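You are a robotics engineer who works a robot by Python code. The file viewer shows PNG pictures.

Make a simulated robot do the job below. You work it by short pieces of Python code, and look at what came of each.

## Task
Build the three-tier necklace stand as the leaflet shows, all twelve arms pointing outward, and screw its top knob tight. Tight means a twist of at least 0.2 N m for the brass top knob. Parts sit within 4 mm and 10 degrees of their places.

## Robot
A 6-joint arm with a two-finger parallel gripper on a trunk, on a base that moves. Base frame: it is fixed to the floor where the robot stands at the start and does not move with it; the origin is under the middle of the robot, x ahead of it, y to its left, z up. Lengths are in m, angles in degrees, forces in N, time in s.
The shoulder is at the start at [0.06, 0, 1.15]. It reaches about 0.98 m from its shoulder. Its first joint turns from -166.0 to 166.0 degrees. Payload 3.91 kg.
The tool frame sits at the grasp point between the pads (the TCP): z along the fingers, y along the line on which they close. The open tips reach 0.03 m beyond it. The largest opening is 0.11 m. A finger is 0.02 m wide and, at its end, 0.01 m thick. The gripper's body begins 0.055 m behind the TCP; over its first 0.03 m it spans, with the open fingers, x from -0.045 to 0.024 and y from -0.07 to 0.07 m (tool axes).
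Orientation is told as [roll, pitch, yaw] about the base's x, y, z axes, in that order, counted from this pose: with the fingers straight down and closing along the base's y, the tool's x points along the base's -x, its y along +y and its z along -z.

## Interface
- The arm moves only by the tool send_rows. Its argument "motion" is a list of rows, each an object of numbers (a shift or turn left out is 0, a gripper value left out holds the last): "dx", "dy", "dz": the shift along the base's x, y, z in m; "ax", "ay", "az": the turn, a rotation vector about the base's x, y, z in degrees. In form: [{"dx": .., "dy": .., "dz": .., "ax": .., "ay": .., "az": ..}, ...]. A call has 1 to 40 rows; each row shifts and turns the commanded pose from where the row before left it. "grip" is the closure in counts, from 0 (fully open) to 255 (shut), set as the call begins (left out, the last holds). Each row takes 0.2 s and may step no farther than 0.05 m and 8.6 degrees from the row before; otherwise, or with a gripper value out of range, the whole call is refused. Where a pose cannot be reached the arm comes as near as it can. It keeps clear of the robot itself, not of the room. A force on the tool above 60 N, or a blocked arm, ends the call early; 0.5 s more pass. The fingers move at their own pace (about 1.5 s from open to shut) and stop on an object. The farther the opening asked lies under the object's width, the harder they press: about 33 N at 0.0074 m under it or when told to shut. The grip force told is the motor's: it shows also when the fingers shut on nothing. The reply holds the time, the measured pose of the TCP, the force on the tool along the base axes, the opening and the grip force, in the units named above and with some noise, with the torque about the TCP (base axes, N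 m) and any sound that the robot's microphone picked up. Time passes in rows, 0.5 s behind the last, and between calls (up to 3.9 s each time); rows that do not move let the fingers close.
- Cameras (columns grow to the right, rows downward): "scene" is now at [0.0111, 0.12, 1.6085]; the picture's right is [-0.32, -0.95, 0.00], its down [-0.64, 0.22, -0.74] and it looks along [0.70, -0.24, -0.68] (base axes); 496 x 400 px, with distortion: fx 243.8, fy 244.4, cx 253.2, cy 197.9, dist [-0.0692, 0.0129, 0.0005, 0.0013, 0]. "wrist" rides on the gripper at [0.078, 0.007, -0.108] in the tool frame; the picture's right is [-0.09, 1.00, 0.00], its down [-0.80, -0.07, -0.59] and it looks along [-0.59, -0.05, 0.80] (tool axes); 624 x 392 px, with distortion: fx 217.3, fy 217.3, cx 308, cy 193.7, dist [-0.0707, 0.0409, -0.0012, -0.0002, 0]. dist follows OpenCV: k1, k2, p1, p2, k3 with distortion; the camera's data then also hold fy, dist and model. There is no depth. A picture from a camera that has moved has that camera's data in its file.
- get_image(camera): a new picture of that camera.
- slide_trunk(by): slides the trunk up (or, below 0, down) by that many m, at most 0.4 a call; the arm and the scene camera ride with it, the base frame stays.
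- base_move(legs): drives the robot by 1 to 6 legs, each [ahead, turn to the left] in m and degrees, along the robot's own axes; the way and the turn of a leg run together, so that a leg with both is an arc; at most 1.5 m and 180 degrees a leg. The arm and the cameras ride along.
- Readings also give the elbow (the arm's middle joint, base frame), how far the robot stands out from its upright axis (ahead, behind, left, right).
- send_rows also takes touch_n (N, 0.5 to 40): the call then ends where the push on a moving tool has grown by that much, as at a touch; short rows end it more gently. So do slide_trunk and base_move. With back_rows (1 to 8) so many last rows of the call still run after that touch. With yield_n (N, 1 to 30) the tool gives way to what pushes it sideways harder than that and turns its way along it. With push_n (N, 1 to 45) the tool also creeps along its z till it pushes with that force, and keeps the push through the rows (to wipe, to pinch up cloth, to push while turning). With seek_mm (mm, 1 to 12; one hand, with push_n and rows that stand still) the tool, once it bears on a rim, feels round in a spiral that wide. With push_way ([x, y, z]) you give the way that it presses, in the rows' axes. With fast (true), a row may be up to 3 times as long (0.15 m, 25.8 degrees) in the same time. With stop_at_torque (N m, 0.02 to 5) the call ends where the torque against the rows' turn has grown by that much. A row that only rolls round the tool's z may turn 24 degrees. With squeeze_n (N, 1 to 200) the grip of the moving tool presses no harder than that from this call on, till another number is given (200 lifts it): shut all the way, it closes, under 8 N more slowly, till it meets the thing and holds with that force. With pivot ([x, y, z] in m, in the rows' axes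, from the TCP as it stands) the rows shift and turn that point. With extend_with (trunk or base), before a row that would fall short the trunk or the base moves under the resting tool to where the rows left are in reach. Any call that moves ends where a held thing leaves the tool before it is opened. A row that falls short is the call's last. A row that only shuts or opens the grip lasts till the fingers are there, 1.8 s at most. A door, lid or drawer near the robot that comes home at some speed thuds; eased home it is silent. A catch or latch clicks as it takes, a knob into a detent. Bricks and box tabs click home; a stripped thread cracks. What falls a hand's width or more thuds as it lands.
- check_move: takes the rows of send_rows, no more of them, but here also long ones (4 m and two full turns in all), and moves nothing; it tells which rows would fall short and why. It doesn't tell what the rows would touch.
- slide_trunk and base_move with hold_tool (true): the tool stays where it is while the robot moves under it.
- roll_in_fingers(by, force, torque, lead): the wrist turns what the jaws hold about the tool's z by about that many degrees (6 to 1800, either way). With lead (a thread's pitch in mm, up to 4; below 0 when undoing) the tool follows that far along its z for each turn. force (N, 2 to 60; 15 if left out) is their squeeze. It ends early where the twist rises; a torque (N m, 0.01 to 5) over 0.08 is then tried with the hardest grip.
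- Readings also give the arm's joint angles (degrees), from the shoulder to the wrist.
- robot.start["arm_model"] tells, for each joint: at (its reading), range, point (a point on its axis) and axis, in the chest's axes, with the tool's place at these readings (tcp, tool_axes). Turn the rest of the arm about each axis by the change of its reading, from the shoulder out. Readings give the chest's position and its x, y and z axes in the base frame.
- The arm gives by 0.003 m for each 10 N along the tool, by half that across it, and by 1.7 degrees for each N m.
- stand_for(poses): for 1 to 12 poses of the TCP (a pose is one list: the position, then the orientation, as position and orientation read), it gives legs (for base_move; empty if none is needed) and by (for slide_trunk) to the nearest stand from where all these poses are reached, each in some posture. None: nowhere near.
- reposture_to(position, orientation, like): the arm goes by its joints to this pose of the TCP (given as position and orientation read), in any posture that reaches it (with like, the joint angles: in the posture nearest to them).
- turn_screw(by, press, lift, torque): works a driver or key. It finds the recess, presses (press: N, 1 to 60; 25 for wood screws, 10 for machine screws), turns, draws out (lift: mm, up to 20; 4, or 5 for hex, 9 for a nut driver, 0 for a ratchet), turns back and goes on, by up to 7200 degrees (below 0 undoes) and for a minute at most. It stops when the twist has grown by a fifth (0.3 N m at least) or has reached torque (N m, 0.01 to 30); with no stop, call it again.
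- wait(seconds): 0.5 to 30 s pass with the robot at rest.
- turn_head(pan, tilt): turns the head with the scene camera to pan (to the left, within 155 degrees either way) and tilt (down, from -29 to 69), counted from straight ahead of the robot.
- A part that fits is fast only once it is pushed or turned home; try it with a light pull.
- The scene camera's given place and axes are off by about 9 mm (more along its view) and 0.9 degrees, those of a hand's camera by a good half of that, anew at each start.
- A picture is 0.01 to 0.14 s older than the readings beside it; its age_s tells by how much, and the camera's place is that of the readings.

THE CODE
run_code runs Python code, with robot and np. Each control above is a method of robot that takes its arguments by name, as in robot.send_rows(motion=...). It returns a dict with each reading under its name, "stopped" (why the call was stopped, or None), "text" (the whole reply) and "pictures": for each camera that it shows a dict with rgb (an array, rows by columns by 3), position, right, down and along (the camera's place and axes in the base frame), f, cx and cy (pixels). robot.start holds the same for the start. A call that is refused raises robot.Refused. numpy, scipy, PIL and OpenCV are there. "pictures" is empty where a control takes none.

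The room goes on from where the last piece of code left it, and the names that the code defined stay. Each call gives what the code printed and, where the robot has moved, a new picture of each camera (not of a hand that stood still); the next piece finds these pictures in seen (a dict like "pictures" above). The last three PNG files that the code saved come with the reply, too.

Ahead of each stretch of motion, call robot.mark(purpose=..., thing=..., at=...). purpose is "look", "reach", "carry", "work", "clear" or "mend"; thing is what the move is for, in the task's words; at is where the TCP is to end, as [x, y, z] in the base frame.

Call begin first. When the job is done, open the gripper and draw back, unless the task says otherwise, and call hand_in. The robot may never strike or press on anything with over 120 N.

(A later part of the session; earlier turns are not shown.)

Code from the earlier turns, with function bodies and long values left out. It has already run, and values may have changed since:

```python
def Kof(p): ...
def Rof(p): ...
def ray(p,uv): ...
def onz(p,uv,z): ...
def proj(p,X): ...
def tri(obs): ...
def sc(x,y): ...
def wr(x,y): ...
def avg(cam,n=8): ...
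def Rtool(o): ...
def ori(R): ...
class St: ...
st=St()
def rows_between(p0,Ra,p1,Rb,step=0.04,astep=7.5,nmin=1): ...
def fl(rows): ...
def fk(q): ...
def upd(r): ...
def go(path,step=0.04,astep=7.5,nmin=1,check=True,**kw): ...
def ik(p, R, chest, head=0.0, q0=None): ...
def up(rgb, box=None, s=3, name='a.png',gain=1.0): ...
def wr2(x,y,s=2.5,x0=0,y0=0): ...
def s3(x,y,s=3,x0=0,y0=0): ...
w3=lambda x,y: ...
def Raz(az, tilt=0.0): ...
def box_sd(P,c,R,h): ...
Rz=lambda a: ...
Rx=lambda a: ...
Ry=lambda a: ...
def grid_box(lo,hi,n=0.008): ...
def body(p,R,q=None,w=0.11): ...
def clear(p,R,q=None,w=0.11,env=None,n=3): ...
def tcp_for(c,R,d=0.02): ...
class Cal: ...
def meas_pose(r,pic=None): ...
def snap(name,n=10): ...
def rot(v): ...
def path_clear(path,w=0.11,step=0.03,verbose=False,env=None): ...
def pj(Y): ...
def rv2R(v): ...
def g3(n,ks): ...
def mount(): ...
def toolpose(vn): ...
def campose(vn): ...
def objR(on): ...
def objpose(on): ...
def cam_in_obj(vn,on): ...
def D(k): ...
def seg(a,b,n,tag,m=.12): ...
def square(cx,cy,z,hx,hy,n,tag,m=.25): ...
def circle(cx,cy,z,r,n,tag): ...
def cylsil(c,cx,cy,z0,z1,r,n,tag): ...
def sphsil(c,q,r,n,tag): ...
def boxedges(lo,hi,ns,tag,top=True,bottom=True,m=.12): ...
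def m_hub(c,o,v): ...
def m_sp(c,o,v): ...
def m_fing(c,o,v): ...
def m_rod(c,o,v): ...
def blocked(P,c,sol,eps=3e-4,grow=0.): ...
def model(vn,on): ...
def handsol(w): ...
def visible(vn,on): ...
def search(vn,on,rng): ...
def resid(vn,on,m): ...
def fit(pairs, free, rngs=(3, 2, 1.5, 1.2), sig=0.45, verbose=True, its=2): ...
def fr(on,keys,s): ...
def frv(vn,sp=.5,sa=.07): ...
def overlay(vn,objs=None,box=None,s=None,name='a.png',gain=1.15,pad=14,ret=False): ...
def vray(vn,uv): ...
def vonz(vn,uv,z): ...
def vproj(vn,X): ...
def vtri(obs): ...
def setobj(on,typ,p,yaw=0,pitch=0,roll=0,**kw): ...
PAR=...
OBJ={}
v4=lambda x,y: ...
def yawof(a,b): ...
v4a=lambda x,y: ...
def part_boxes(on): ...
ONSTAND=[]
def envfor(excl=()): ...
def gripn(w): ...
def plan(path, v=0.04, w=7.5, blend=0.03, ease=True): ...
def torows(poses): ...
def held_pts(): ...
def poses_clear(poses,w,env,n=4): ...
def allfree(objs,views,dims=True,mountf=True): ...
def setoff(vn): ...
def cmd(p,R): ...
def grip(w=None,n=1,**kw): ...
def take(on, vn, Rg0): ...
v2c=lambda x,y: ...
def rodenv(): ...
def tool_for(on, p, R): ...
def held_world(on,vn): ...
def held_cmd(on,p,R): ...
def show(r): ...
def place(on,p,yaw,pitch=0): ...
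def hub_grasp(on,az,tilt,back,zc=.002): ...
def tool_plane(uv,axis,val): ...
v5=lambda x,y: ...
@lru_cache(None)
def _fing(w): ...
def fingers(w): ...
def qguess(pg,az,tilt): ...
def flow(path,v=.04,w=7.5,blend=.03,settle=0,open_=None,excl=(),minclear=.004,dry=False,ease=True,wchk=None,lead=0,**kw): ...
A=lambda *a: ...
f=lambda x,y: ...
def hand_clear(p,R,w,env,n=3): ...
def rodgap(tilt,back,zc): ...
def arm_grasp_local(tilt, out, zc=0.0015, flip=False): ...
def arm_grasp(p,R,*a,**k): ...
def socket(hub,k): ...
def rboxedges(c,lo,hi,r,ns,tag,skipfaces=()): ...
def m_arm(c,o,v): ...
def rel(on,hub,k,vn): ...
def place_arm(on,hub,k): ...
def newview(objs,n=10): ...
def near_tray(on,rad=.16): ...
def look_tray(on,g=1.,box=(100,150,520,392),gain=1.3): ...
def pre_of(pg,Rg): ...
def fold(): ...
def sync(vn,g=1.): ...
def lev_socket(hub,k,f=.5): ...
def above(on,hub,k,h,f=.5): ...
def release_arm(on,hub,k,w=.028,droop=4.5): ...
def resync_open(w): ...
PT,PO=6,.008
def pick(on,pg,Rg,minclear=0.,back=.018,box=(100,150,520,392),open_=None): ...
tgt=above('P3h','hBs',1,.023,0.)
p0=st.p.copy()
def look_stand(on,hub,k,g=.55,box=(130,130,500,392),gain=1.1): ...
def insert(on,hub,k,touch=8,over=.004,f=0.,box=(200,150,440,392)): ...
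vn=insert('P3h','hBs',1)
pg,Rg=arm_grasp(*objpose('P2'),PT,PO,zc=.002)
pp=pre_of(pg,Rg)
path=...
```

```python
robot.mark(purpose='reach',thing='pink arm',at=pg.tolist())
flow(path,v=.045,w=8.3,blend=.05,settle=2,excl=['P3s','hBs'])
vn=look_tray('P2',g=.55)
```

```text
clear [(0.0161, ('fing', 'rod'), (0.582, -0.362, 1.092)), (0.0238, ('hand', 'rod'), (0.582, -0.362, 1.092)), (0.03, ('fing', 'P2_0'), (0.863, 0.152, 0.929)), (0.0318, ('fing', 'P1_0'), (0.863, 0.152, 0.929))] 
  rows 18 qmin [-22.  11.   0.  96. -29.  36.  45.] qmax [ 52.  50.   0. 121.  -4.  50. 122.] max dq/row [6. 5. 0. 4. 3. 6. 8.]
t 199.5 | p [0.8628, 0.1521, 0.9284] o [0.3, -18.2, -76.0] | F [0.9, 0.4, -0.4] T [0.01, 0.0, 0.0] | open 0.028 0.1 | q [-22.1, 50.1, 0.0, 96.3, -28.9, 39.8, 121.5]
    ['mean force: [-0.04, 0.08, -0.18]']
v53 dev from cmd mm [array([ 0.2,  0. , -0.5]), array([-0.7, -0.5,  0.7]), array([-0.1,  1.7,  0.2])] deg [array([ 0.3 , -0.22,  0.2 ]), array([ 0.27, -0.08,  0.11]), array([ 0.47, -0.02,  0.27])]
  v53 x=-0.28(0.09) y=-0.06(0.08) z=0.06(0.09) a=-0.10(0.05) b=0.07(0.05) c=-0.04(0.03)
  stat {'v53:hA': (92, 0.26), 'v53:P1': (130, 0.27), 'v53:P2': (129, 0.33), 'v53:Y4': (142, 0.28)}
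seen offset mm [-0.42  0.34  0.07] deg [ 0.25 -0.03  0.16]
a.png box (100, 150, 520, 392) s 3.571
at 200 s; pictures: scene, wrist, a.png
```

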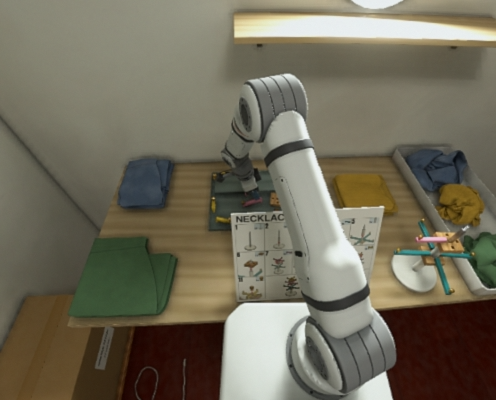

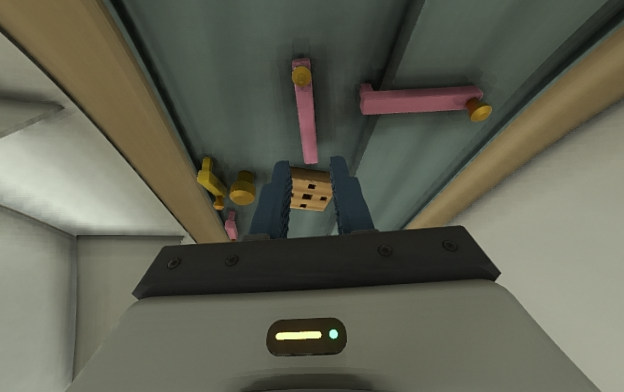

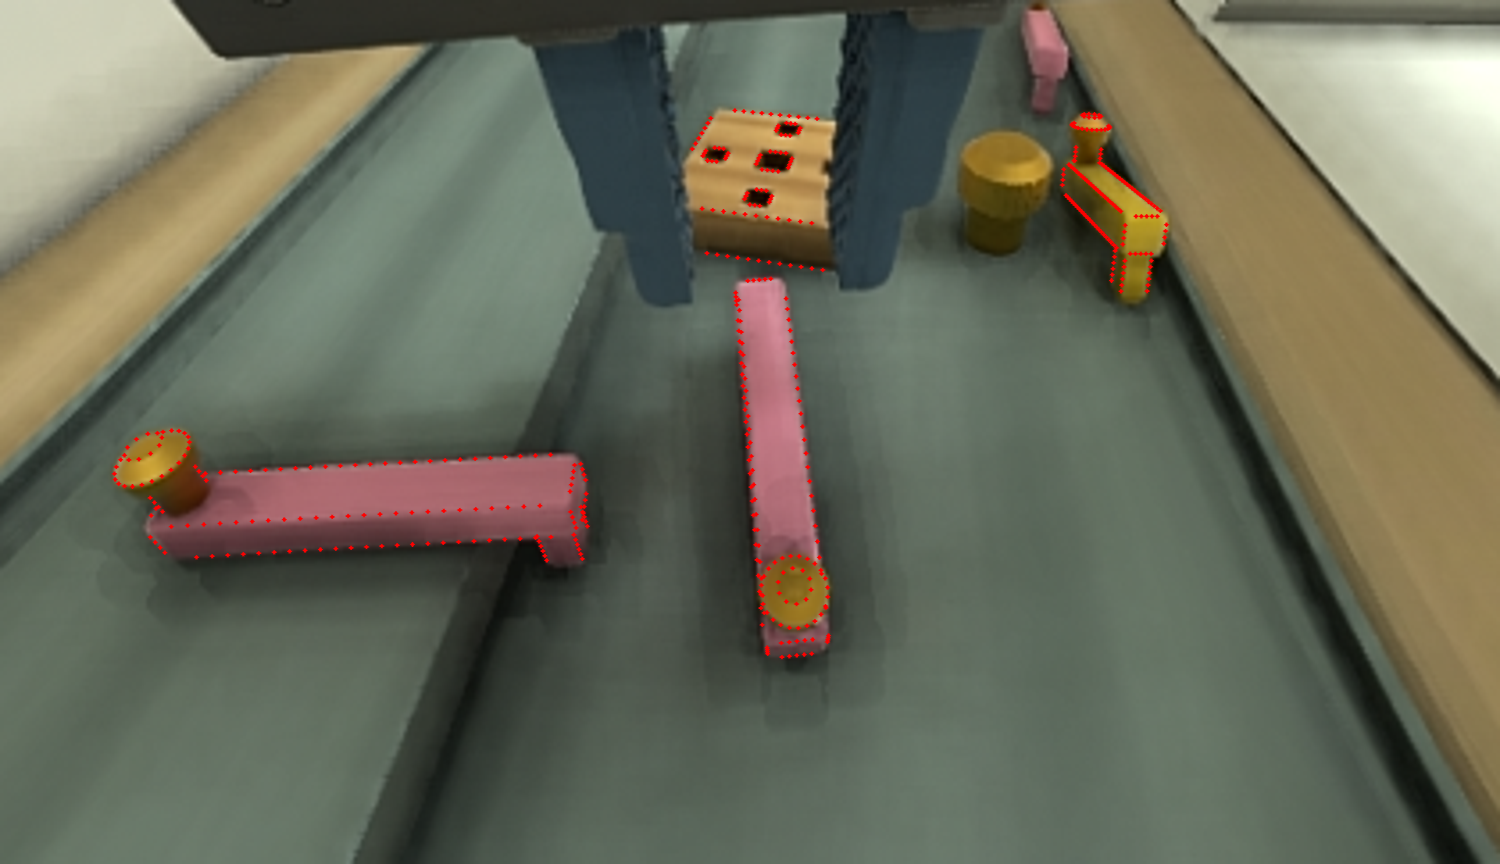

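```python
vn=pick('P2',pg,Rg)
pa,Ra=above('P2h','hBs',2,.023,0.);print(pa,yawof([0,0],-Ra[:2,0]))
path=[(st.p+A(0,0,.07),st.R),(A(.80,-.10,1.12),Raz(-45,8)),(A(.70,-.30,1.20),Raz(-15,6)),(pa+A(-.0,.02,.07),Ra),(pa,Ra)]
flow(path,v=.045,w=8.3,blend=.05,excl=['floor'],dry=True)
```

```text
clear [(0.014, ('fing', 'floor'), (0.865, 0.143, 0.892)), (0.0228, ('fing', 'P1_0'), (0.865, 0.143, 0.892)), (0.0237, ('fing', 'ridge'), (0.865, 0.143, 0.892)), (0.0298, ('fing', 'P1_1'), (0.864, 0.146, 0.899))] 
  rows 5 qmin [-22.  51.   0.  95. -31.  37. 122.] qmax [-21.  54.   0.  96. -29.  40. 124.] max dq/row [0. 1. 0. 0. 0. 1. 0.]
t 201.5 | p [0.8659, 0.1443, 0.8913] o [0.2, -18.2, -76.0] | F [0.0, 0.4, 0.7] T [0.0, 0.02, -0.02] | open 0.028 0.1 | q [-21.1, 54.3, 0.0, 95.1, -31.0, 36.9, 123.2]
t 202.3 | p [0.8659, 0.1443, 0.891] o [0.2, -18.2, -76.0] | F [0.2, -0.1, -0.6] T [0.0, 0.01, -0.03] | open 0.0105 32.7 | q [-21.2, 54.3, 0.0, 95.1, -31.1, 36.9, 123.2]
    ['mean force: [-0.39, -0.24, 0.09]']
v54 dev from cmd mm [array([ 1.1,  0.8, -1.3]), array([1.1, 0. , 0.4]), array([ 0.1,  0.6, -1.7])] deg [array([ 0.28, -0.13,  0.17]), array([ 0.28, -0.11,  0.23]), array([0.42, 0.03, 0.21])]
  v54 x=-0.17(0.07) y=-0.76(0.06) z=1.03(0.07) a=0.04(0.05) b=-0.00(0.05) c=0.06(0.03)
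seen offset mm [ 0.63 -0.2   0.03] deg [ 0.37 -0.07  0.27]
in hand [ 17.79  -0.73 -29.63] [179.77  12.78   0.16]
  P2h x=17.66(0.25) y=0.21(0.15) z=-29.25(0.26) yaw=180.33(0.16) pitch=12.75(0.24)
  stat {'v54:P2h': (97, 0.33)}
a.png box (100, 150, 520, 392) s 3.571
[ 0.5495 -0.3928  1.1039] -4.686596664663268
clear [(0.007, ('held', 'hBs_0'), (0.549, -0.393, 1.104)), (0.0098, ('held', 'rod'), (0.55, -0.383, 1.136)), (0.0111, ('fing', 'rod'), (0.564, -0.369, 1.166)), (0.0152, ('held', 'P3s_0'), (0.549, -0.391, 1.111))] 
  rows 20 qmin [-21.  10.   0.  96. -31.  36. -63.] qmax [ 62.  53.   0. 118.   7.  52. 123.] max dq/row [ 6.  5.  0.  5.  5.  5. 14.]
at 202 s; pictures: scene, wrist, a.png
```

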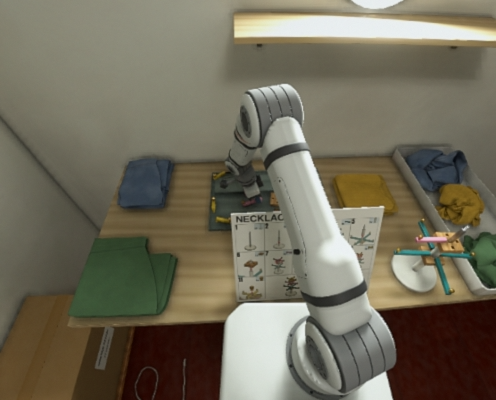

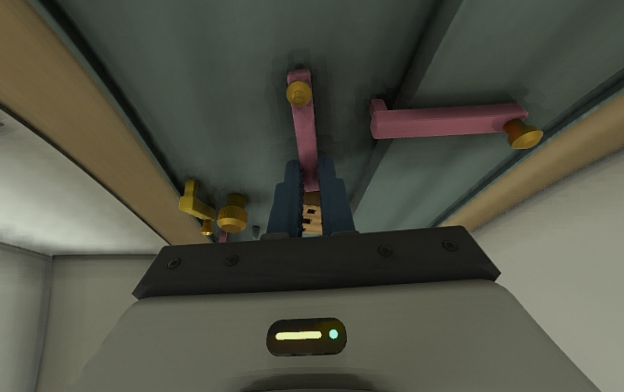

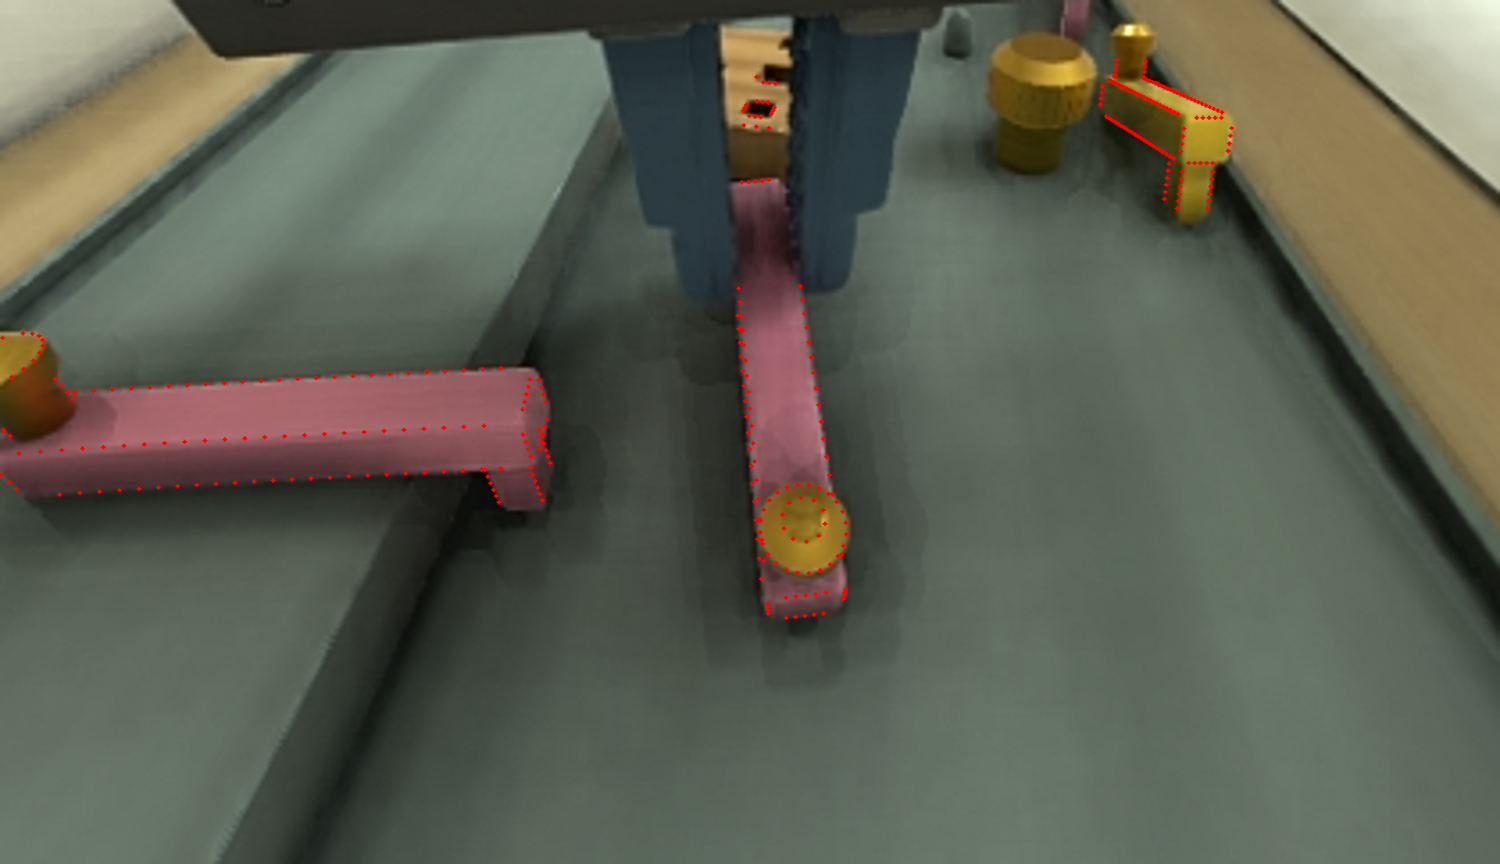

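```python
path=[(st.p+A(0,0,.07),st.R),(A(.80,-.10,1.13),Raz(-45,8)),(A(.66,-.29,1.205),Raz(-15,6)),(pa+A(-.018,.015,.07),Ra),(pa,Ra)]
flow(path,v=.045,w=8.3,blend=.05,excl=['floor'],dry=True)
robot.mark(purpose='carry',thing='pink arm',at=above('P2h','hBs',2,0.,0.)[0].tolist())
flow(path,v=.045,w=8.3,blend=.05,settle=3,excl=['floor'],minclear=.006)
vn=look_stand('P2h','hBs',2)
```

```text
clear [(0.007, ('held', 'hBs_0'), (0.549, -0.393, 1.104)), (0.0098, ('held', 'rod'), (0.549, -0.393, 1.104)), (0.0127, ('fing', 'rod'), (0.549, -0.393, 1.104)), (0.016, ('held', 'P3s_0'), (0.549, -0.393, 1.104))] 
  rows 20 qmin [-21.   8.   0.  96. -31.  36. -63.] qmax [ 62.  53.   0. 118.   7.  51. 123.] max dq/row [ 6.  6.  0.  5.  4.  5. 13.]
clear [(0.007, ('held', 'hBs_0'), (0.549, -0.393, 1.104)), (0.0098, ('held', 'rod'), (0.549, -0.393, 1.104)), (0.0127, ('fing', 'rod'), (0.549, -0.393, 1.104)), (0.016, ('held', 'P3s_0'), (0.549, -0.393, 1.104))] 
  rows 20 qmin [-21.   8.   0.  96. -31.  36. -63.] qmax [ 62.  53.   0. 118.   7.  51. 123.] max dq/row [ 6.  6.  0.  5.  4.  5. 13.]
t 207.0 | p [0.5489, -0.3921, 1.1022] o [-0.3, -5.7, -4.8] | F [-0.1, -0.5, -0.2] T [-0.02, -0.02, 0.05] | open 0.0105 33.1 | q [61.8, 18.4, 0.0, 118.8, 7.2, 39.6, -62.5]
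    ['mean force: [0.0, -0.1, -0.44]']
v55 dev from cmd mm [array([-0.6,  0.7, -1.7]), array([-0.3,  1. , -2.1]), array([ 0.6,  1.7, -2.5])] deg [array([-0.23,  0.01, -0.14]), array([-0.3 ,  0.01, -0.04]), array([-0.25,  0.13, -0.08])]
  v55 x=-0.50(0.25) y=-0.14(0.23) z=-0.56(0.34) a=-0.00(0.05) b=0.00(0.06) c=-0.00(0.07)
  hBs x=580.54(0.32) y=-394.86(0.31) z=1048.55(0.29) yaw=-3.28(0.81) pitch=0.27(0.81) roll=-0.53(0.92)
  P2h x=17.71(0.16) y=0.38(0.15) z=-29.25(0.18) yaw=180.30(0.14) pitch=12.51(0.17)
  stat {'v55:rod': (55, 0.17), 'v55:s1s': (5, 0.23), 'v55:hCs': (29, 0.48), 'v55:hBs': (30, 0.33), 'v55:P2h': (99, 0.44)}
seen offset mm [-0.65  0.96 -2.58] deg [-0.26  0.05 -0.09]
peg tip in socket frame mm [ 1.15 -0.94  4.24] ypr [-1.22 -0.02 -0.26]
a.png box (130, 130, 500, 392) s 3.817
at 207 s; pictures: scene, wrist, a.png
```

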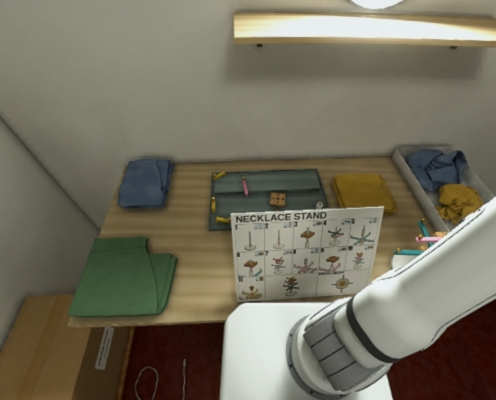

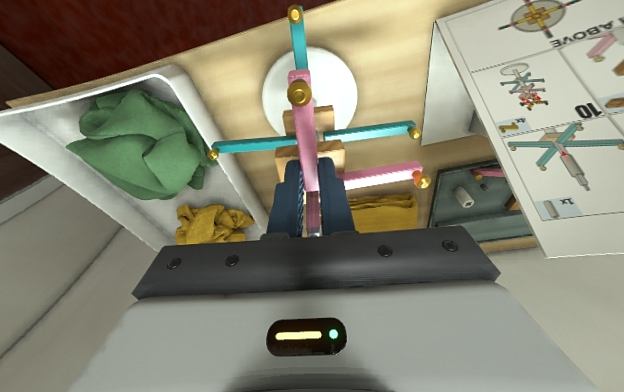

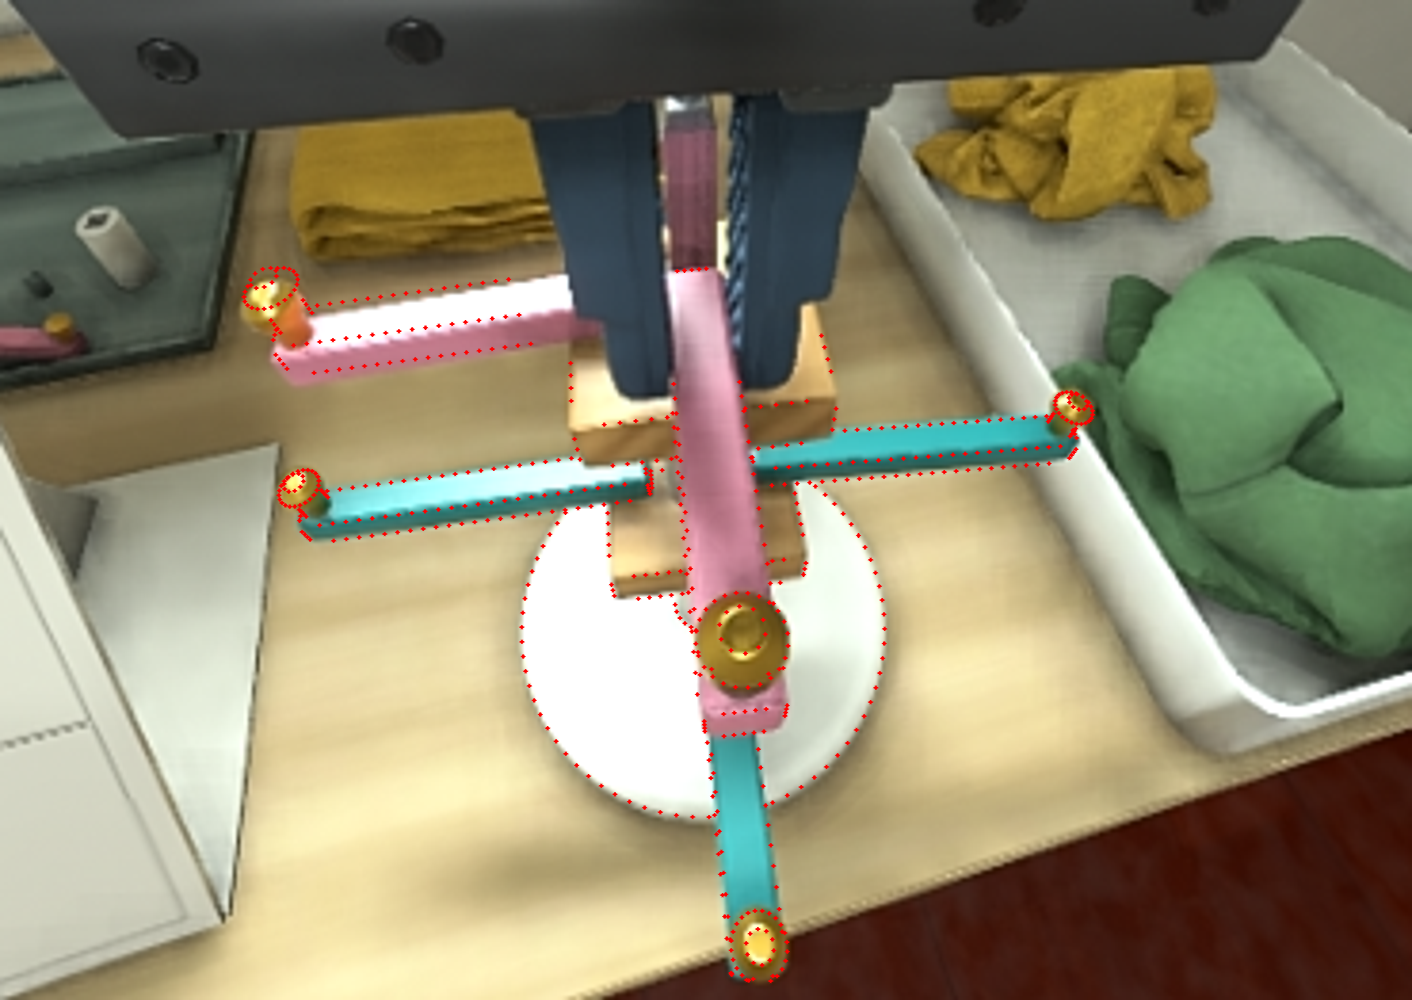

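```python
fit([(vn,'P3s')],{**fr('P3s','x y z',.7),**fr('P3s','yaw pitch roll',3.)},rngs=(4,3,2,1.5,1.2))
overlay(vn,name='a.png',box=(230,130,450,260),gain=1.0)
print(socket('hBs',1)[0])
```

```text
P3s x=581.22(0.47) y=-374.89(0.42) z=1048.79(0.52) yaw=87.08(0.66) pitch=5.63(0.71) roll=1.55(0.87)
  stat {'v55:P3s': (94, 0.39)}
a.png box (230, 130, 450, 260) s 6.818
[ 0.5817 -0.3749  1.0484]
at 207 s; pictures: a.png
```

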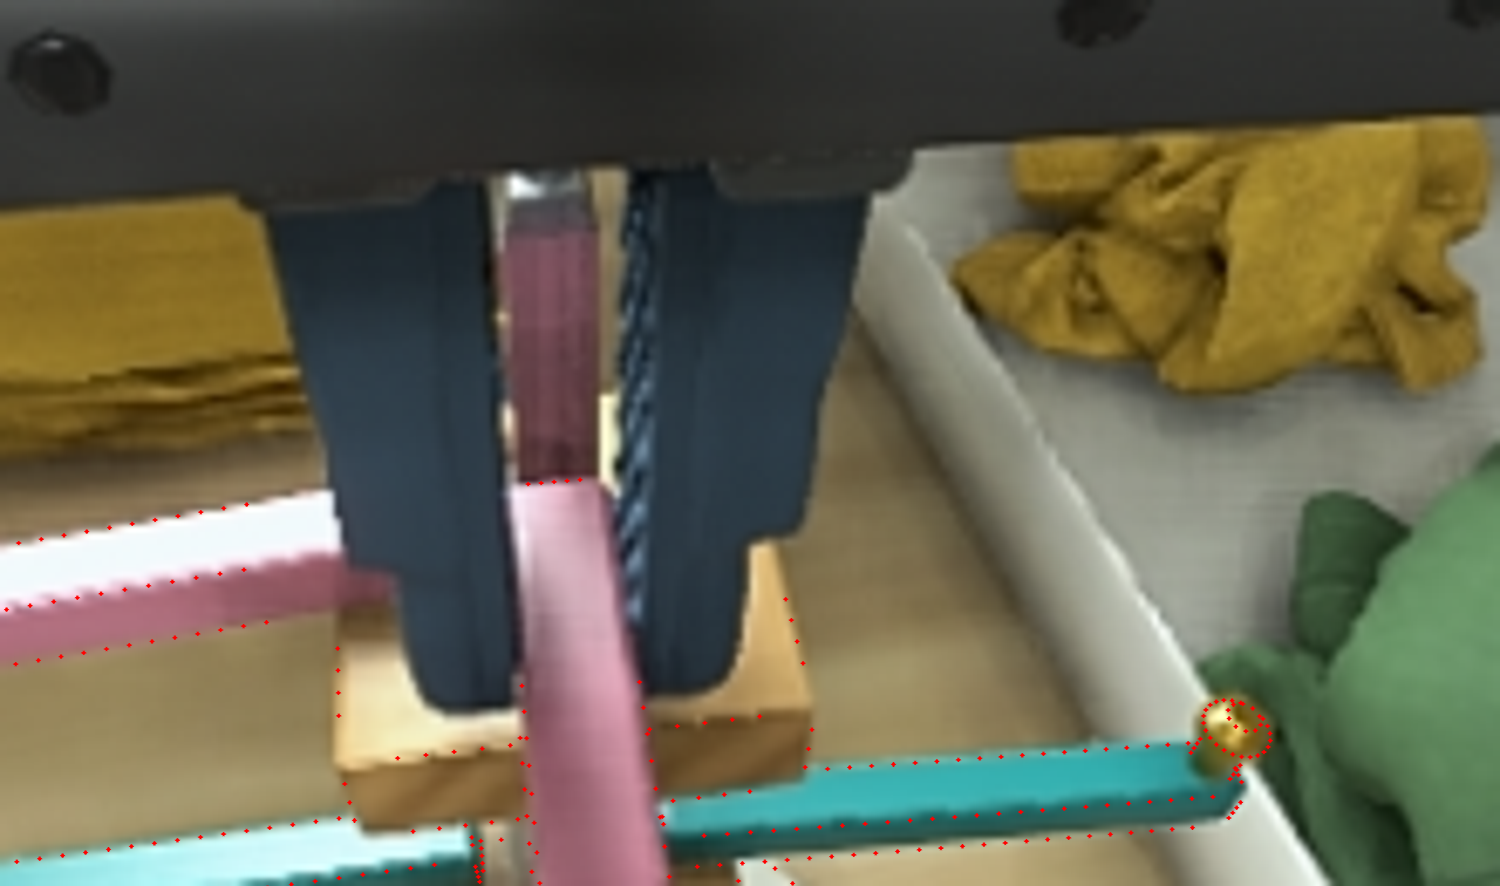

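```python
PAR['hBs.yaw']=-3.7;PAR['hBs.x']=580.35;PAR['hBs.y']=-395.0
vn=insert('P2h','hBs',2)
```

```text
t 209.7 | p [0.5479, -0.3939, 1.0818] o [0.4, -6.0, -3.9] | F [-0.7, 1.4, 1.9] T [0.07, 0.01, 0.05] | open 0.0105 33.0 | q [62.3, 20.9, 0.0, 118.9, 8.6, 37.6, -65.1]
    ["stopped in row 9: the force on the tool changed by as much as was asked; the commanded pose now lies on the row's line, as far along as the tool got"]
v56 dev from cmd mm [array([-1.5, -0.6, -0.1]), array([-0.4, -1.8,  0.2]), array([ 0.5, -1.6,  0.4])] deg [array([ 0.46, -0.1 ,  0.13]), array([ 0.34, -0.08,  0.11]), array([0.34, 0.12, 0.2 ])]
  v56 x=0.08(0.24) y=-0.24(0.13) z=-0.41(0.33) a=-0.06(0.04) b=-0.02(0.06) c=-0.00(0.07)
  P2h x=17.65(0.14) y=0.45(0.14) z=-29.25(0.15) yaw=180.31(0.13) pitch=12.41(0.17)
peg tip in socket frame mm [  0.49   0.96 -15.42] ypr [ 0.16  0.18 -0.85]
a.png box (200, 150, 440, 392) s 4.132
at 210 s; pictures: scene, wrist, a.png
```

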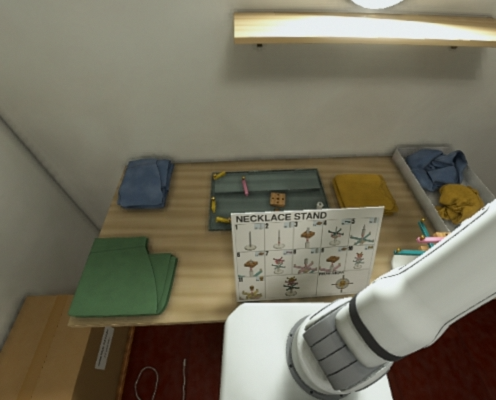

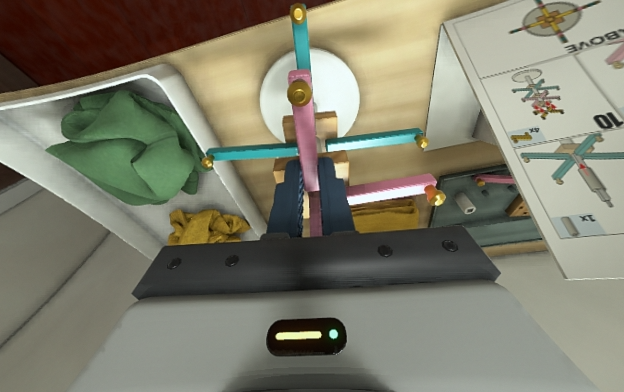

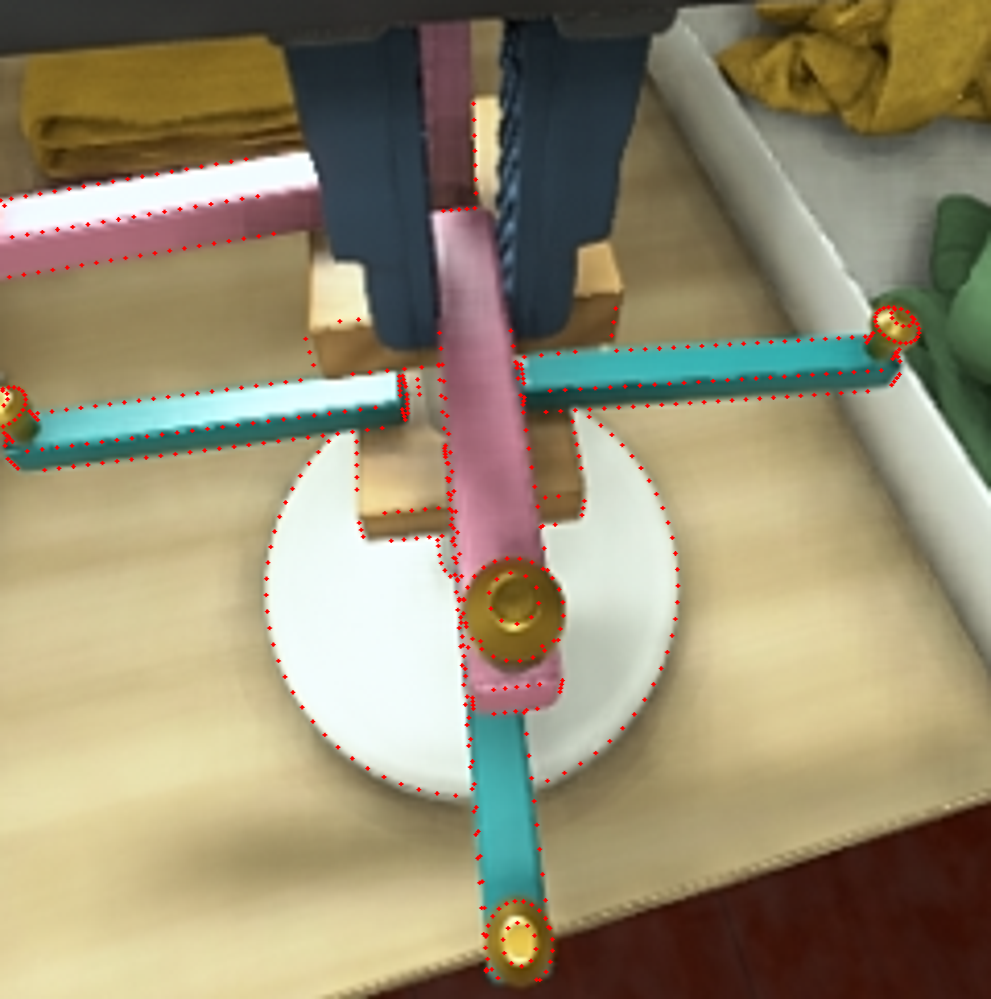

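```python
robot.mark(purpose='clear',thing='pink arm',at=[.545,-.385,1.17])
release_arm('P2','hBs',2)
pg,Rg=arm_grasp(*objpose('P1'),0,PO,zc=.002,flip=True);pp=pre_of(pg,Rg);print(pg,pp,yawof([0,0],-Rg[:2,0]))
path=[(st.p-st.R[:,2]*.035+A(-.002,0,.005),st.R),(A(.55,-.37,1.19),st.R),(A(.66,-.27,1.20),Raz(0,4)),(A(.80,-.08,1.12),Raz(6,2)),(pp+A(-.01,-.02,.06),Rg),(pp,Rg)]
flow(path,v=.045,w=8.3,blend=.05,excl=['P2s','hBs'],dry=True)
```

```text
t 210.4 | p [0.5493, -0.3944, 1.0807] o [0.3, -5.9, -3.8] | F [0.1, -0.7, -0.4] T [-0.01, -0.01, 0.0] | open 0.0279 0.0 | q [62.2, 21.1, 0.0, 118.9, 8.6, 37.5, -65.0]
    ['mean force: [-0.19, 0.71, 0.65]']
[0.9093 0.1855 0.8963] [0.9092 0.1855 0.9343] 11.700511179668899
clear [(0.0142, ('fing', 'P3s_0'), (0.548, -0.395, 1.091)), (0.0145, ('fing', 'rod'), (0.551, -0.377, 1.163)), (0.0203, ('fing', 'P3s_1'), (0.548, -0.395, 1.091)), (0.0231, ('hand', 'rod'), (0.548, -0.395, 1.091))] 
  rows 21 qmin [-17.   7.   0.  85.  -0.  39. -65.] qmax [ 63.  53.   0. 119.   8.  53.   6.] max dq/row [6. 5. 0. 5. 1. 6. 6.]
at 210 s; pictures: scene, wrist
```

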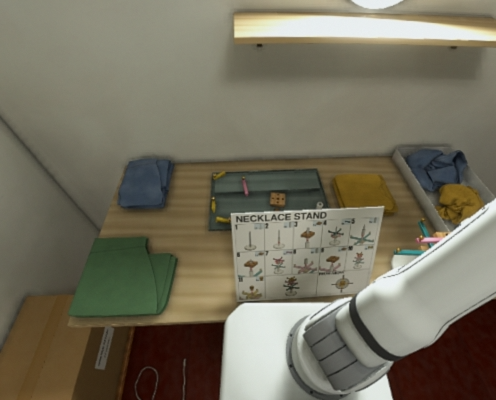

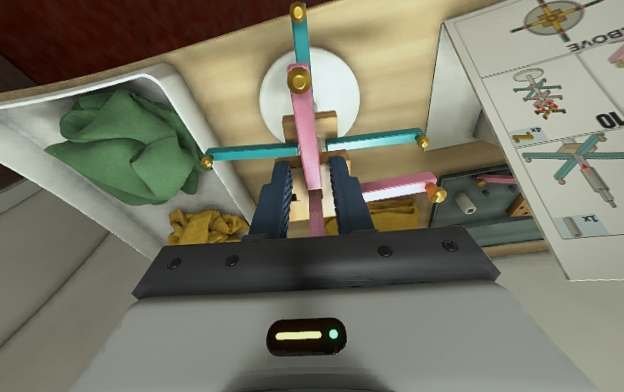

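```python
robot.mark(purpose='reach',thing='pink arm',at=pg.tolist())
flow(path,v=.045,w=8.3,blend=.05,settle=2,excl=['P2s','hBs'])
vn=look_tray('P1',g=.55)
```

```text
clear [(0.0142, ('fing', 'P3s_0'), (0.548, -0.395, 1.091)), (0.0145, ('fing', 'rod'), (0.551, -0.377, 1.163)), (0.0203, ('fing', 'P3s_1'), (0.548, -0.395, 1.091)), (0.0231, ('hand', 'rod'), (0.548, -0.395, 1.091))] 
  rows 21 qmin [-17.   7.   0.  85.  -0.  39. -65.] qmax [ 63.  53.   0. 119.   8.  53.   6.] max dq/row [6. 5. 0. 5. 1. 6. 6.]
t 215.4 | p [0.91, 0.1858, 0.9354] o [-0.5, -0.2, 11.7] | F [0.5, -0.3, 0.2] T [-0.01, -0.03, -0.02] | open 0.0279 0.1 | q [-17.6, 53.4, 0.0, 85.1, -0.8, 41.3, 6.5]
    ['mean force: [0.09, 0.16, -0.25]']
v57 dev from cmd mm [array([0.8, 0.3, 1.1]), array([ 0.6, -0.4,  0.8]), array([-0.2,  0. ,  0.2])] deg [array([-0.45, -0.27, -0.  ]), array([-0.45, -0.33,  0.01]), array([-0.37, -0.11,  0.07])]
  v57 x=-0.01(0.12) y=-0.77(0.09) z=-0.15(0.09) a=-0.15(0.04) b=-0.02(0.08) c=-0.05(0.02)
  stat {'v57:hA': (149, 0.32), 'v57:P1': (135, 0.31), 'v57:Y2': (141, 0.33)}
seen offset mm [ 0.44 -0.75  0.6 ] deg [-0.57 -0.25 -0.02]
a.png box (100, 150, 520, 392) s 3.571
at 215 s; pictures: scene, wrist, a.png
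```

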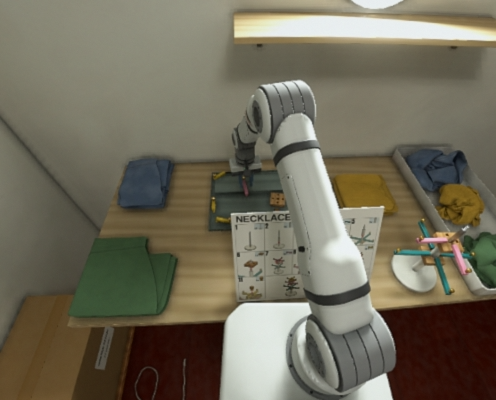

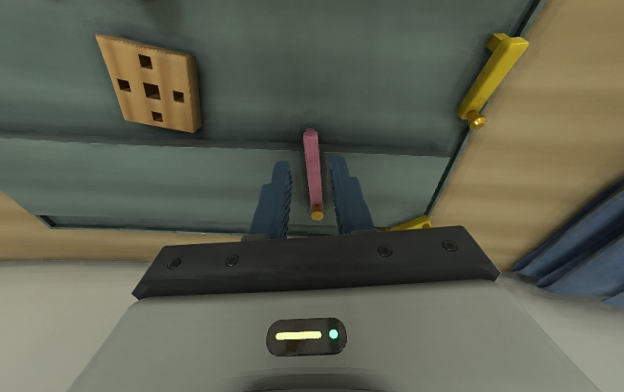

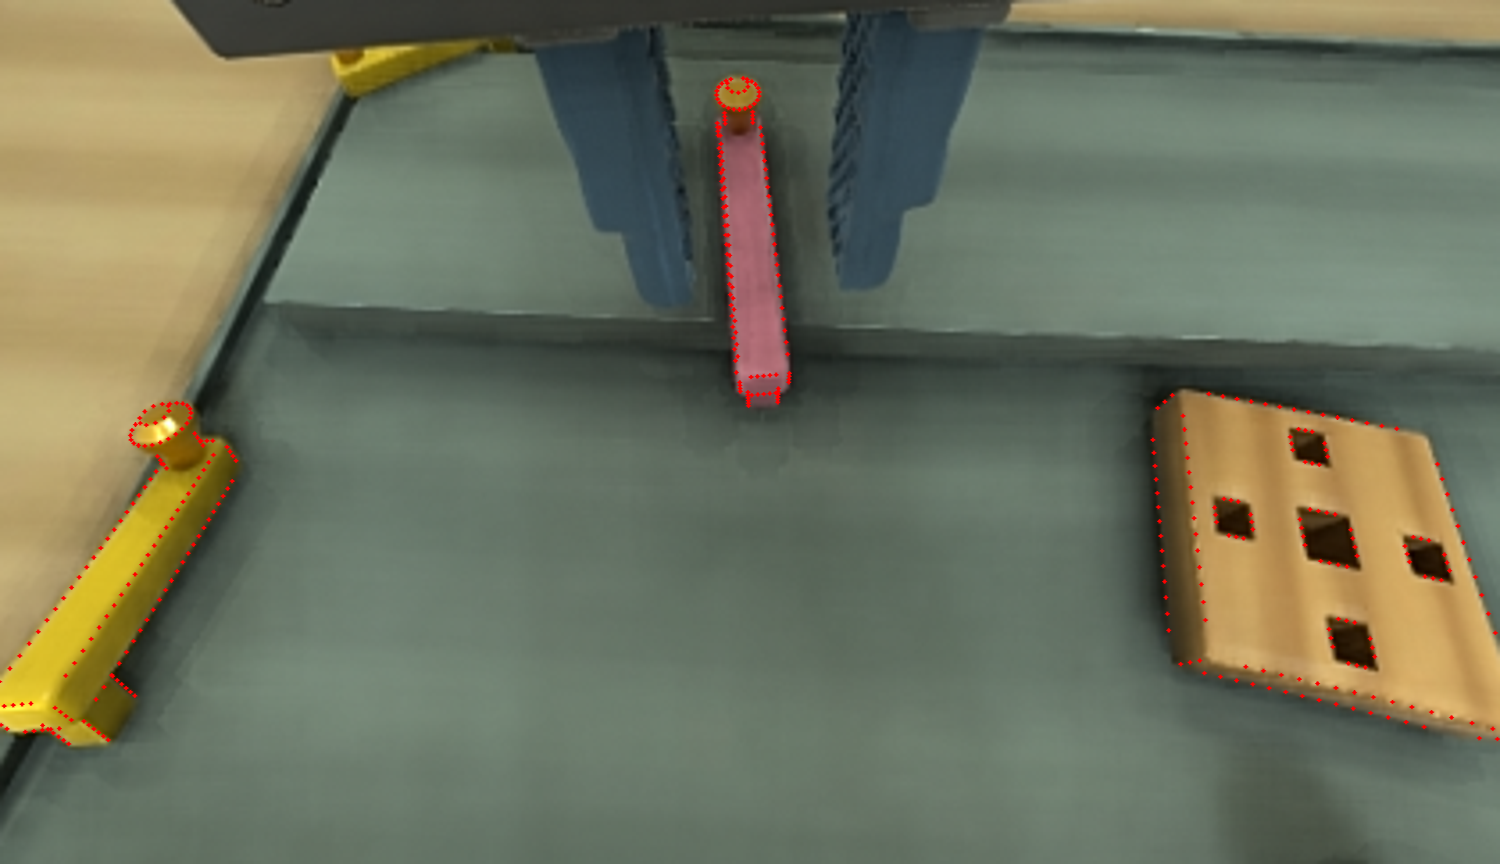

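```python
vn=pick('P1',pg+A(0,0,.0005),Rg)
pa,Ra=above('P1h','hBs',0,.023,0.);print(pa,yawof([0,0],-Ra[:2,0]))
path=[(st.p+A(0,0,.05),st.R),(A(.80,-.10,1.10),Raz(5,0)),(A(.70,-.33,1.17),Ra),(pa+A(.02,.0,.04),Ra),(pa,Ra)]
flow(path,v=.045,w=8.3,blend=.05,excl=['floor','ridge'],dry=True)
```

```text
clear [(0.0025, ('fing', 'ridge'), (0.909, 0.186, 0.897)), (0.0201, ('fing', 'floor'), (0.909, 0.186, 0.897)), (0.077, ('fing', 'hA_0'), (0.909, 0.186, 0.897)), (0.0875, ('hand', 'ridge'), (0.909, 0.186, 0.897))] 
  rows 5 qmin [-18.  54.   0.  84.  -0.  38.   6.] qmax [-17.  57.   0.  85.   0.  41.   6.] max dq/row [0. 1. 0. 0. 0. 1. 0.]
t 217.3 | p [0.9092, 0.1862, 0.8961] o [0.1, -0.2, 11.7] | F [-0.4, 0.2, 0.9] T [0.0, 0.0, 0.01] | open 0.0279 0.1 | q [-17.5, 57.3, 0.0, 84.4, -0.1, 38.1, 5.9]
t 218.1 | p [0.9095, 0.1862, 0.8958] o [0.1, -0.2, 11.7] | F [-0.6, 0.0, -0.2] T [-0.01, 0.01, -0.02] | open 0.0107 33.3 | q [-17.5, 57.3, 0.0, 84.3, -0.1, 38.2, 5.9]
    ['mean force: [0.23, 0.09, 0.04]']
v58 dev from cmd mm [array([ 0.2,  0.7, -1. ]), array([-0.2, -0.1,  0. ]), array([ 0.3,  0.9, -0.6])] deg [array([ 0.13, -0.15, -0.  ]), array([-0.01, -0.18, -0.01]), array([ 0.14, -0.07,  0.  ])]
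  v58 x=-0.59(0.06) y=-0.69(0.09) z=0.18(0.07) a=-0.04(0.04) b=-0.03(0.07) c=0.00(0.02)
seen offset mm [-0.45 -0.15 -0.44] deg [ 0.05 -0.17 -0.  ]
in hand [ -7.61   0.05 -32.04] [-0.    0.15 -0.02]
  P1h x=-7.57(0.34) y=0.08(0.10) z=-32.00(0.47) yaw=-0.25(0.20) pitch=0.13(0.40)
  stat {'v58:P1h': (33, 0.21)}
a.png box (100, 150, 520, 392) s 3.571
[ 0.6078 -0.3968  1.1036] -3.449808891861036
clear [(0.007, ('held', 'hBs_0'), (0.608, -0.397, 1.104)), (0.0098, ('held', 'rod'), (0.608, -0.397, 1.104)), (0.0122, ('fing', 'rod'), (0.608, -0.397, 1.104)), (0.0165, ('held', 'P3s_0'), (0.608, -0.397, 1.104))] 
  rows 19 qmin [-17.  19.   0.  85.  -0.  39. -51.] qmax [ 54.  56.   0. 111.   0.  55.   6.] max dq/row [5. 5. 0. 6. 0. 4. 5.]
at 218 s; pictures: scene, wrist, a.png
```

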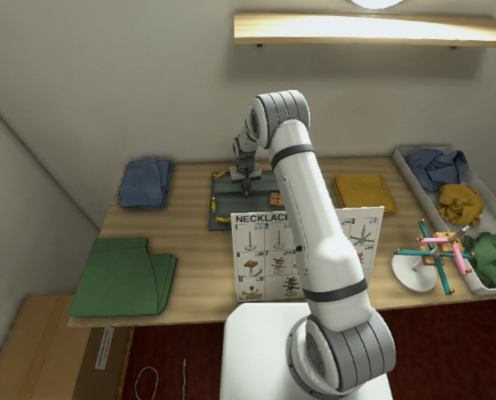

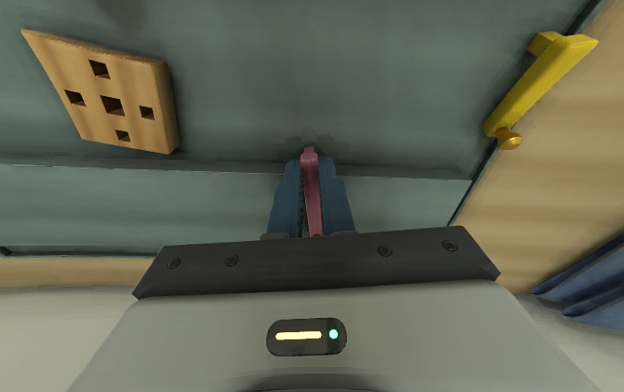

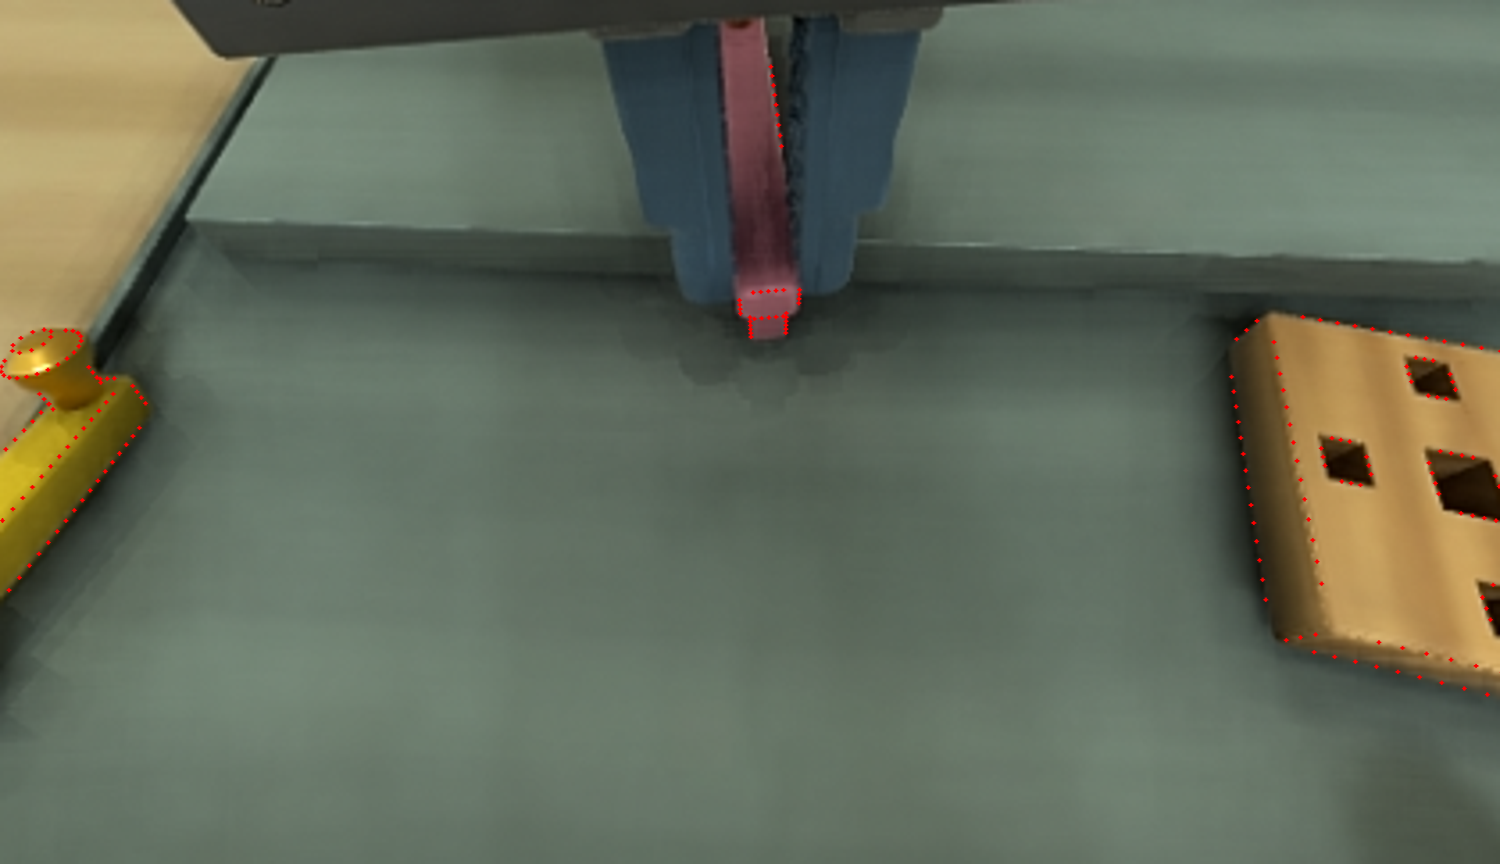

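```python
robot.mark(purpose='carry',thing='pink arm',at=above('P1h','hBs',0,0.,0.)[0].tolist())
flow(path,v=.045,w=8.3,blend=.05,settle=3,excl=['floor','ridge'],minclear=.006)
vn=look_stand('P1h','hBs',0,box=(130,0,500,260))
```

```text
clear [(0.007, ('held', 'hBs_0'), (0.608, -0.397, 1.104)), (0.0098, ('held', 'rod'), (0.608, -0.397, 1.104)), (0.0122, ('fing', 'rod'), (0.608, -0.397, 1.104)), (0.0165, ('held', 'P3s_0'), (0.608, -0.397, 1.104))] 
  rows 19 qmin [-17.  19.   0.  85.  -0.  39. -51.] qmax [ 54.  56.   0. 111.   0.  55.   6.] max dq/row [5. 5. 0. 6. 0. 4. 5.]
t 222.6 | p [0.6092, -0.3967, 1.1033] o [0.0, -0.1, -3.5] | F [0.1, 0.1, 0.4] T [0.02, -0.01, -0.01] | open 0.0107 32.6 | q [54.1, 23.7, 0.0, 109.8, 0.2, 46.4, -50.6]
    ['mean force: [0.28, -0.08, -0.44]']
v59 dev from cmd mm [array([ 1.4,  0.1, -0.3]), array([ 0.5,  0.1, -0.8]), array([-0.2,  0.6, -1.1])] deg [array([ 0.  ,  0.05, -0.05]), array([ 0.02, -0.02, -0.18]), array([-0.02,  0.12, -0.03])]
  v59 x=0.19(0.18) y=-0.27(0.08) z=0.15(0.29) a=-0.04(0.03) b=0.10(0.05) c=-0.00(0.07)
  hBs x=580.52(0.17) y=-395.14(0.14) z=1048.78(0.27) yaw=-2.05(0.34) pitch=-0.26(0.63) roll=-0.69(0.84)
  P1h x=-7.57(0.25) y=0.44(0.16) z=-32.03(0.25) yaw=-0.00(0.21) pitch=0.15(0.25)
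  stat {'v59:rod': (93, 0.25), 'v59:hCs': (21, 1.28), 'v59:hBs': (66, 0.5), 'v59:P1h': (14, 0.42)}
seen offset mm [ 0.89 -0.02 -0.51] deg [-0.03  0.15 -0.09]
peg tip in socket frame mm [ 0.61 -0.17  6.16] ypr [-1.49  0.45  0.64]
a.png box (130, 0, 500, 260) s 3.846
at 223 s; pictures: scene, wrist, a.png
```

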